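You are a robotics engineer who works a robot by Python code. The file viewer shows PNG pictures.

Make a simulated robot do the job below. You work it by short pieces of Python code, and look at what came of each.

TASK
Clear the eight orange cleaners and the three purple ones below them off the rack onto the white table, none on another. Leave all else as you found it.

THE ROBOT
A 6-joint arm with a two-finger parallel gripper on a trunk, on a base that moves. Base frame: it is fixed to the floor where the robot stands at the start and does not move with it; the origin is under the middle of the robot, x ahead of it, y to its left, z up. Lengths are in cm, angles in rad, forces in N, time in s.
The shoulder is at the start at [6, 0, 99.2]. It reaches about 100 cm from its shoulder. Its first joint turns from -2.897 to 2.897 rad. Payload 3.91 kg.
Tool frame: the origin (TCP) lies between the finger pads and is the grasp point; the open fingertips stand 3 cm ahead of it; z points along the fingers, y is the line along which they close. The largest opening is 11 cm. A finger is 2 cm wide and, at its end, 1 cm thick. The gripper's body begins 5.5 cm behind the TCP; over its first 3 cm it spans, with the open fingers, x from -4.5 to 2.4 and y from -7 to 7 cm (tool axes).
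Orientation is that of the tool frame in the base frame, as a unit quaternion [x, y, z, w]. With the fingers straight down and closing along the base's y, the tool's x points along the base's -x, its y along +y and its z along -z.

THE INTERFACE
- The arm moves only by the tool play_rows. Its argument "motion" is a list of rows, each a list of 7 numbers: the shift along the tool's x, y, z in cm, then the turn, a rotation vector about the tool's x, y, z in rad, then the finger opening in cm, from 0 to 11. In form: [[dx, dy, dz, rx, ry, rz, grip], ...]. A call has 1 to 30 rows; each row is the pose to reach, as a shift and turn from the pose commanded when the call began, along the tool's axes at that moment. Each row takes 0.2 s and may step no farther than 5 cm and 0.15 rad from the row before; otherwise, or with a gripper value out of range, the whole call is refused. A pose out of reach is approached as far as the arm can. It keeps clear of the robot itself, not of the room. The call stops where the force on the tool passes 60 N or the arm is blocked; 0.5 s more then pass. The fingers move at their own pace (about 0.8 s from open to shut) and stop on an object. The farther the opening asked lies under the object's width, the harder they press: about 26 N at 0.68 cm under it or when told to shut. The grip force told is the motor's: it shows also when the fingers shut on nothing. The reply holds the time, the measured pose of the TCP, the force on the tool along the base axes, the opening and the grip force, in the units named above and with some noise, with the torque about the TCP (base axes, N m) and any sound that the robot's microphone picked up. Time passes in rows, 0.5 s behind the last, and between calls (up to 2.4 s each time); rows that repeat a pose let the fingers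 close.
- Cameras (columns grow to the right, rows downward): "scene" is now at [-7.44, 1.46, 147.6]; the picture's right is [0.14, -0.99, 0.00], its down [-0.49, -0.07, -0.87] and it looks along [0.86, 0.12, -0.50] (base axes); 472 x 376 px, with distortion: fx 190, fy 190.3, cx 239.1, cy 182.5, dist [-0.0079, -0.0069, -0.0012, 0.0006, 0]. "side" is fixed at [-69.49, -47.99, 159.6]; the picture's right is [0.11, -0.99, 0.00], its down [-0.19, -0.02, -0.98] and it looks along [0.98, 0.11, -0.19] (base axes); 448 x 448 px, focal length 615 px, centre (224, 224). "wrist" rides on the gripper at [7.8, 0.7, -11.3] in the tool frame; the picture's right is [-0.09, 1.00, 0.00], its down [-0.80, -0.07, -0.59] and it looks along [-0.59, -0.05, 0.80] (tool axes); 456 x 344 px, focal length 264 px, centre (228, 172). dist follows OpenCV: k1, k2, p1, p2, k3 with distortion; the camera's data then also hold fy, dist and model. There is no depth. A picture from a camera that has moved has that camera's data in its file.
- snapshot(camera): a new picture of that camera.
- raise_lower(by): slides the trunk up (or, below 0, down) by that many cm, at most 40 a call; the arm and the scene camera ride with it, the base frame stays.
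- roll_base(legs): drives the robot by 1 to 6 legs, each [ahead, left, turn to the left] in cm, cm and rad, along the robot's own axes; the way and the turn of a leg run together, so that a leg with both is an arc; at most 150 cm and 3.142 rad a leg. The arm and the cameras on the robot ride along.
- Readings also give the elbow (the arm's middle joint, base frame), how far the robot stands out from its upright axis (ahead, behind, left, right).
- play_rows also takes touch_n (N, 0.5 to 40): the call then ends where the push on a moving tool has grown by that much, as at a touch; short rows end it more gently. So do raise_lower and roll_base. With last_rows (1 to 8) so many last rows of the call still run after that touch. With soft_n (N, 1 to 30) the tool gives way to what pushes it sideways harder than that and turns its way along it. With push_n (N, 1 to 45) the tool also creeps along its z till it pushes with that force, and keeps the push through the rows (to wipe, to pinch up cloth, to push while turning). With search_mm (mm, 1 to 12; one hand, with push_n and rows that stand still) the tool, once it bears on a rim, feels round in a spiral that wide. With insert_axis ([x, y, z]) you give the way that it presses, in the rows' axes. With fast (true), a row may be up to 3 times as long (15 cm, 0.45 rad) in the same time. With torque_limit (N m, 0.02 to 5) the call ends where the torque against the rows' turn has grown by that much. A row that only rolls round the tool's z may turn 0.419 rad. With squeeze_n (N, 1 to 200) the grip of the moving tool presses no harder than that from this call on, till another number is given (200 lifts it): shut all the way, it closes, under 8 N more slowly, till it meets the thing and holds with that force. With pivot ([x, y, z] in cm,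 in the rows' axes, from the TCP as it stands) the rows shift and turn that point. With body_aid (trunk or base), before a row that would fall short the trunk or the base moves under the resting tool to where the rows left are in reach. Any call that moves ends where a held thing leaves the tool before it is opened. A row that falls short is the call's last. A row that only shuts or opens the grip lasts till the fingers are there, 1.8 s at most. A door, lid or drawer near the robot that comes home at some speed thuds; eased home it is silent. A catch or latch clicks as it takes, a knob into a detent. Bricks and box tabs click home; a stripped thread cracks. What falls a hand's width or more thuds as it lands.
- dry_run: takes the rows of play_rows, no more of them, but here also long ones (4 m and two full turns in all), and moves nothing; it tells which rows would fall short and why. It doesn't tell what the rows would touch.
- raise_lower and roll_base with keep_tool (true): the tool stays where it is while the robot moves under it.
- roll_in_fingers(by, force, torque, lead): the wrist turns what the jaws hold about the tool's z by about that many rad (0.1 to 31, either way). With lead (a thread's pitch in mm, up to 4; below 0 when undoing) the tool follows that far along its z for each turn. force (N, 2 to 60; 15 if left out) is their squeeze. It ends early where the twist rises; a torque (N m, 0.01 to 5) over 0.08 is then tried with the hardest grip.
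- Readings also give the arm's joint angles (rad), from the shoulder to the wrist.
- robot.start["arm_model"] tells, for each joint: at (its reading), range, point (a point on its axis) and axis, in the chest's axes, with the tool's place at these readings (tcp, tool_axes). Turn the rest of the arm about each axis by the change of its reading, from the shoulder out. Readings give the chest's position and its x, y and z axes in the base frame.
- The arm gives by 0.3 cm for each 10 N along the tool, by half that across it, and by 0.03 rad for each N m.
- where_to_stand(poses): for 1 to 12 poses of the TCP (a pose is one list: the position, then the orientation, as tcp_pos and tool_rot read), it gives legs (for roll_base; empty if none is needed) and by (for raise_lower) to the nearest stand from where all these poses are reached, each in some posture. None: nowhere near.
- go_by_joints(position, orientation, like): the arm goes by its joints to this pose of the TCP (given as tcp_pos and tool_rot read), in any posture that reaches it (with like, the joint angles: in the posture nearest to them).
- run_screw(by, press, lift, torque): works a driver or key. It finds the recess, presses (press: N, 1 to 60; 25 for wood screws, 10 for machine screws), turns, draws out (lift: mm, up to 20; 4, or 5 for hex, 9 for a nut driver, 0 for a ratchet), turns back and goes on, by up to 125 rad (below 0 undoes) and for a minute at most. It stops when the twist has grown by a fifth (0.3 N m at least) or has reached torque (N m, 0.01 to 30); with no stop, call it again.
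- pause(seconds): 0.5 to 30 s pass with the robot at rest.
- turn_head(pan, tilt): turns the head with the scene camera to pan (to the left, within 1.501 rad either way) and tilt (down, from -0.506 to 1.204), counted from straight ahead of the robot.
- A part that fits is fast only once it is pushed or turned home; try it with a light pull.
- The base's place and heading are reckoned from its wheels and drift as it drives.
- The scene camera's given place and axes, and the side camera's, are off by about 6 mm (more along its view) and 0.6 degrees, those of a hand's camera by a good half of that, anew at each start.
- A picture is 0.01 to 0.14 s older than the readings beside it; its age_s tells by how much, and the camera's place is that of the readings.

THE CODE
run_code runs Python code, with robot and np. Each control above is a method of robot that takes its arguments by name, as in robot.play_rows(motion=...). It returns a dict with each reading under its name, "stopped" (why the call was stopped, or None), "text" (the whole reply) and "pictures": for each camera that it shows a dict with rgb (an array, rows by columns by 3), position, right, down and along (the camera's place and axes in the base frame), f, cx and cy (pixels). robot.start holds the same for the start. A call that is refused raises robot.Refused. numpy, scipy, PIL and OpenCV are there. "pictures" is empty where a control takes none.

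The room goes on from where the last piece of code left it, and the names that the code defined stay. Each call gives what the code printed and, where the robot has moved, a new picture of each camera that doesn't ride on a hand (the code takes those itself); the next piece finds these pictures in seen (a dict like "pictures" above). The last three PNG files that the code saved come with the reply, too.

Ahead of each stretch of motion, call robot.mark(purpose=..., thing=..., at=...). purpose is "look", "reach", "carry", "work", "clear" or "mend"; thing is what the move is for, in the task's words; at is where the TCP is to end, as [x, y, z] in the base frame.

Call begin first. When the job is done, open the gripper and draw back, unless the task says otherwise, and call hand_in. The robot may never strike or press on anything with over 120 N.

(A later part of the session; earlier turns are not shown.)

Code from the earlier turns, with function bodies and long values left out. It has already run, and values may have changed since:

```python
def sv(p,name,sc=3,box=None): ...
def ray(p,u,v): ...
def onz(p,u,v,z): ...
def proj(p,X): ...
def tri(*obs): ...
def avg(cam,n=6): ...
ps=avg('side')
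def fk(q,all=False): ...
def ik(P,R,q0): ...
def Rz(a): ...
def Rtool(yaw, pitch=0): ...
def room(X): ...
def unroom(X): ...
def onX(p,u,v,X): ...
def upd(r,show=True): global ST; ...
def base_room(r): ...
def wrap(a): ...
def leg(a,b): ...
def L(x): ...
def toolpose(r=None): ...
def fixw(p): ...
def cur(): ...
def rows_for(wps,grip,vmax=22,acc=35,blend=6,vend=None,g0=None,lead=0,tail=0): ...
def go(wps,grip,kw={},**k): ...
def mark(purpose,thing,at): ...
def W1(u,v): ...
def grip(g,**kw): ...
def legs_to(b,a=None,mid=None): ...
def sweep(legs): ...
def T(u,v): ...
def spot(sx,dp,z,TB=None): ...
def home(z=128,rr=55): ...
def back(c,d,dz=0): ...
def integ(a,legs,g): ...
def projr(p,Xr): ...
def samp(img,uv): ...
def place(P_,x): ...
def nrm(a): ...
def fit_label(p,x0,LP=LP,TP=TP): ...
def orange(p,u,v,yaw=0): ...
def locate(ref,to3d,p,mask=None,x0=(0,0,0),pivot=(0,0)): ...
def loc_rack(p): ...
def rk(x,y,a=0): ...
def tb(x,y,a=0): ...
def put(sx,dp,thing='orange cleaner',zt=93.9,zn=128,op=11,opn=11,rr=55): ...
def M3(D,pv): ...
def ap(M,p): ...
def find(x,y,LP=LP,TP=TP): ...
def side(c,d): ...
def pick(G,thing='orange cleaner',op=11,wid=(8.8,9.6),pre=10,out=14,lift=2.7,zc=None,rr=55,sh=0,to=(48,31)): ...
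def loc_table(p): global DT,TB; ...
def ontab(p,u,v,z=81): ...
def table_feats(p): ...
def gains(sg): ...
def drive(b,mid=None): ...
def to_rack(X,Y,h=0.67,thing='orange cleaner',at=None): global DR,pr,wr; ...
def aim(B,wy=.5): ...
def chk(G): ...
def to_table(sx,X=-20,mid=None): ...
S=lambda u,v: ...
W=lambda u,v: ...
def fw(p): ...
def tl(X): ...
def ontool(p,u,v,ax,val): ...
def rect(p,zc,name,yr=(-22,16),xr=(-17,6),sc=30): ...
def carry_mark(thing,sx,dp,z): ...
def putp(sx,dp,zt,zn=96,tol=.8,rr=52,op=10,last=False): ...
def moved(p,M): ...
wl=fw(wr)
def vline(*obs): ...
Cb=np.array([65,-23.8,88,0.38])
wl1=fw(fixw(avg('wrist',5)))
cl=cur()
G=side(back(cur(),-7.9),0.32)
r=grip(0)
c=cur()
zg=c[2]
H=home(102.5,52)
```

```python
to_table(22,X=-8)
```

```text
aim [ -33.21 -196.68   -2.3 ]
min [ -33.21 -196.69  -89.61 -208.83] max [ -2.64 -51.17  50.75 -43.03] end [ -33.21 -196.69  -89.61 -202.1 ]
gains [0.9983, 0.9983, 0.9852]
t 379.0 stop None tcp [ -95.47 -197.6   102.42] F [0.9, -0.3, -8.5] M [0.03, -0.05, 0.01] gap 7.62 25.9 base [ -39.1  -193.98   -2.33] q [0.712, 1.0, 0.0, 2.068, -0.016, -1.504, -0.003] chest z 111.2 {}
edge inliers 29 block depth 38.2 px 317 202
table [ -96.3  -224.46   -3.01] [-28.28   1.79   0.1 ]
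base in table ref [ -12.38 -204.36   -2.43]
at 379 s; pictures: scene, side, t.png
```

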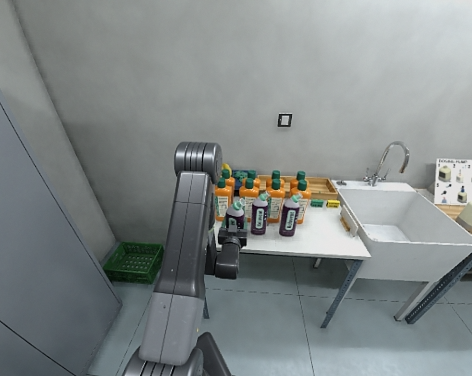

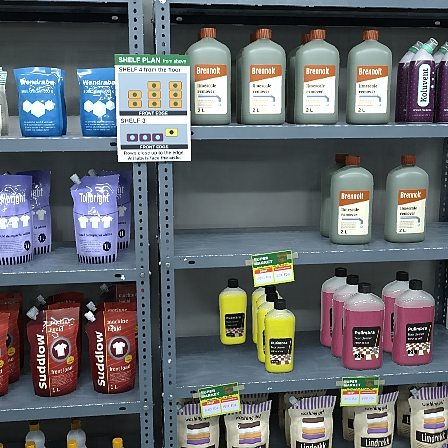

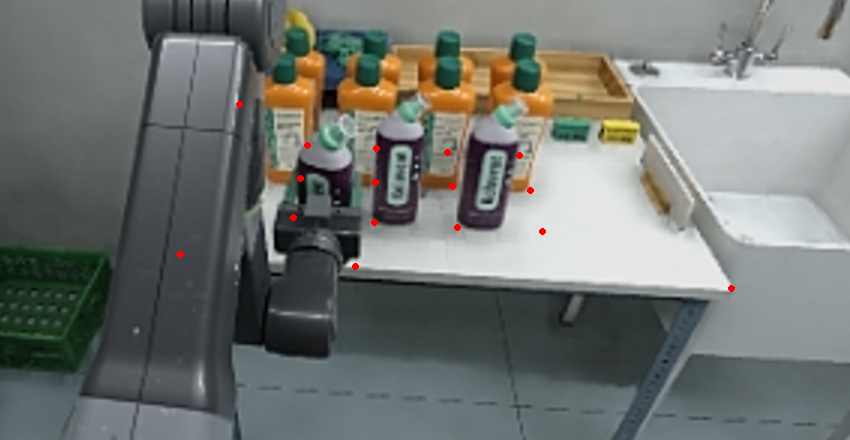

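```python
putp(22,10.8,97.77+zg-89.6,zn=98,rr=50,op=11)
pf=avg('scene',4);sv(pf,'a.png',6,(160,140,380,280))
psf=avg('side',4)
sv(np.concatenate([ps['rgb'],psf['rgb'],np.clip(3*np.abs(ps['rgb']-psf['rgb']*ps['rgb'][:,:150].mean()/psf['rgb'][:,:150].mean()),0,255)],1),'b.png',1.15)
sv(avg('wrist',1),'w.png',1.5)
```

```text
t 381.8 stop None tcp [-110.11 -204.06   97.72] F [0.6, -0.5, -7.7] M [0.04, -0.05, 0.01] gap 7.62 26.5 base [ -39.1  -193.98   -2.33] q [0.611, 1.152, 0.0, 1.599, 0.072, -1.185, -0.023] chest z 111.12 {}
t 383.5 stop stopped in row 6: the force on the tool changed by as much as was asked; the commanded pose now lies on the row's line, as far along as the tool got tcp [-110.08 -203.99   96.08] F [-1.8, 0.0, -4.2] M [-0.06, 0.02, -0.02] gap 7.62 26.5 base [ -39.1  -193.98   -2.33] q [0.613, 1.189, 0.0, 1.588, 0.07, -1.21, -0.024] chest z 111.12 {}
t 384.2 stop None tcp [-109.98 -204.06   96.2 ] F [0.2, 0.0, 0.4] M [0.01, -0.04, 0.03] gap 10.99 0.1 base [ -39.1  -193.98   -2.33] q [0.611, 1.189, 0.0, 1.588, 0.072, -1.208, -0.024] chest z 111.12 {}
away 17.068020457627462
t 387.1 stop None tcp [ -93.64 -197.28   97.79] F [-0.7, -0.1, 0.2] M [-0.01, 0.02, -0.01] gap 10.99 0.0 base [ -39.1  -193.98   -2.33] q [0.71, 1.145, 0.0, 2.075, -0.007, -1.649, -0.007] chest z 111.12 {}
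at 387 s; pictures: scene, side, a.png, b.png, w.png
```

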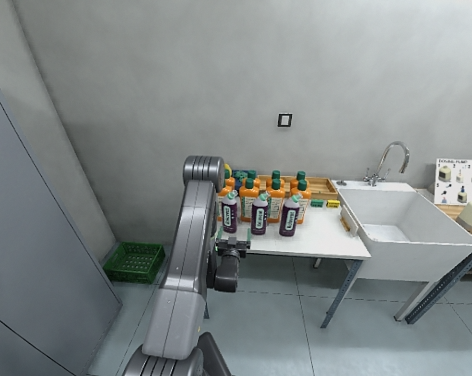

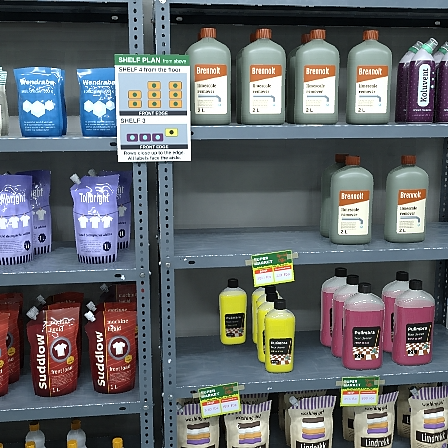

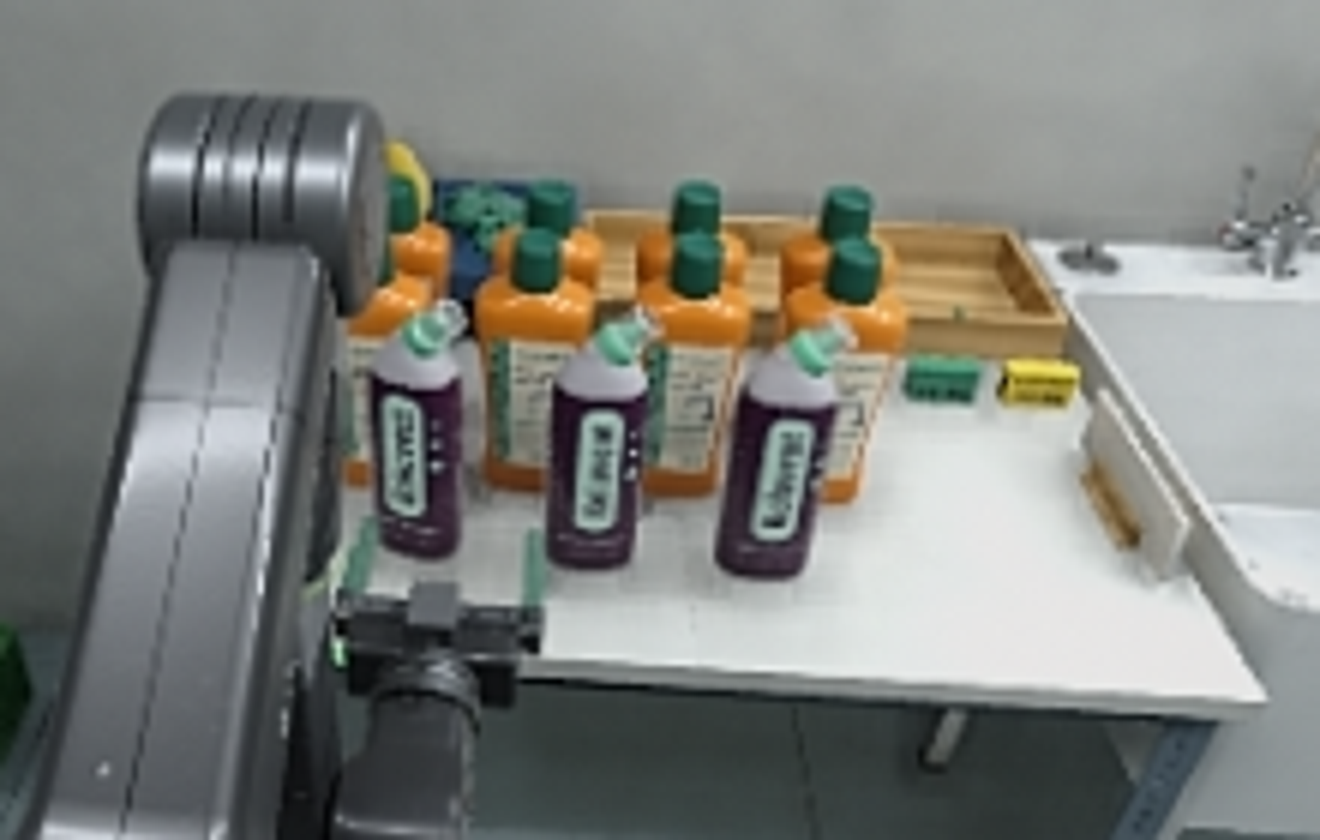

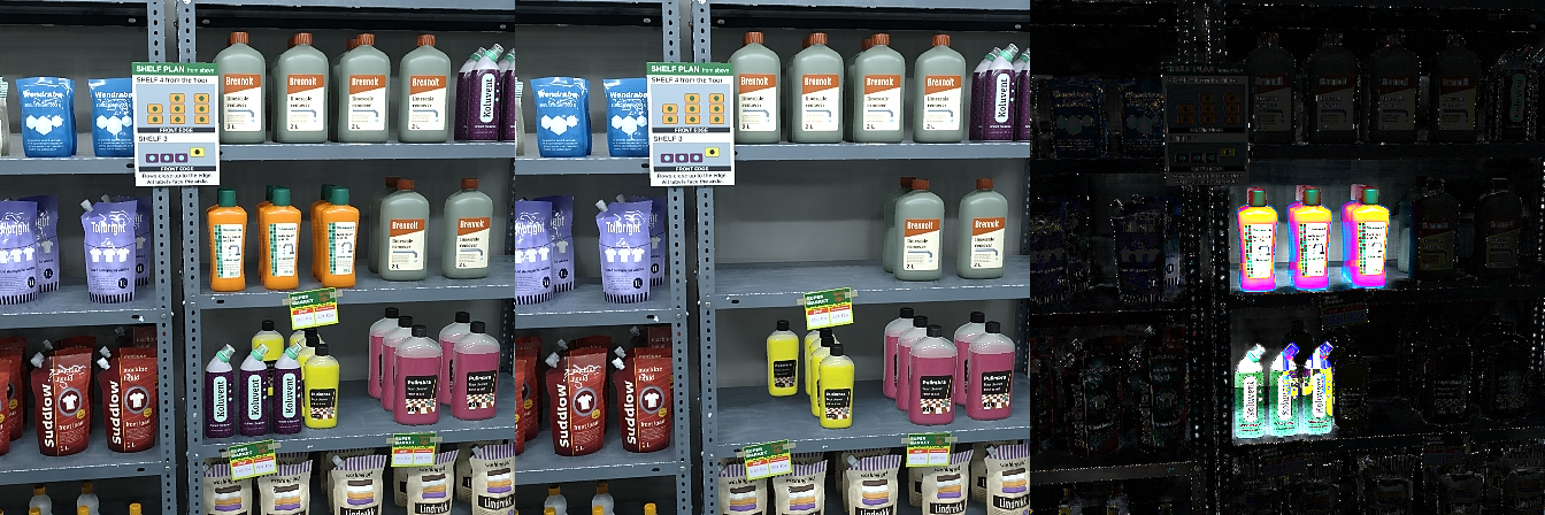

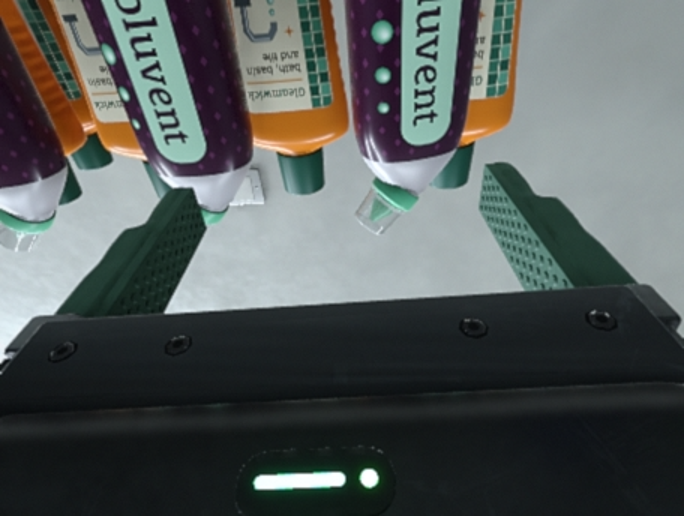

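Request:
hand_in()

```text
Handed in.
```

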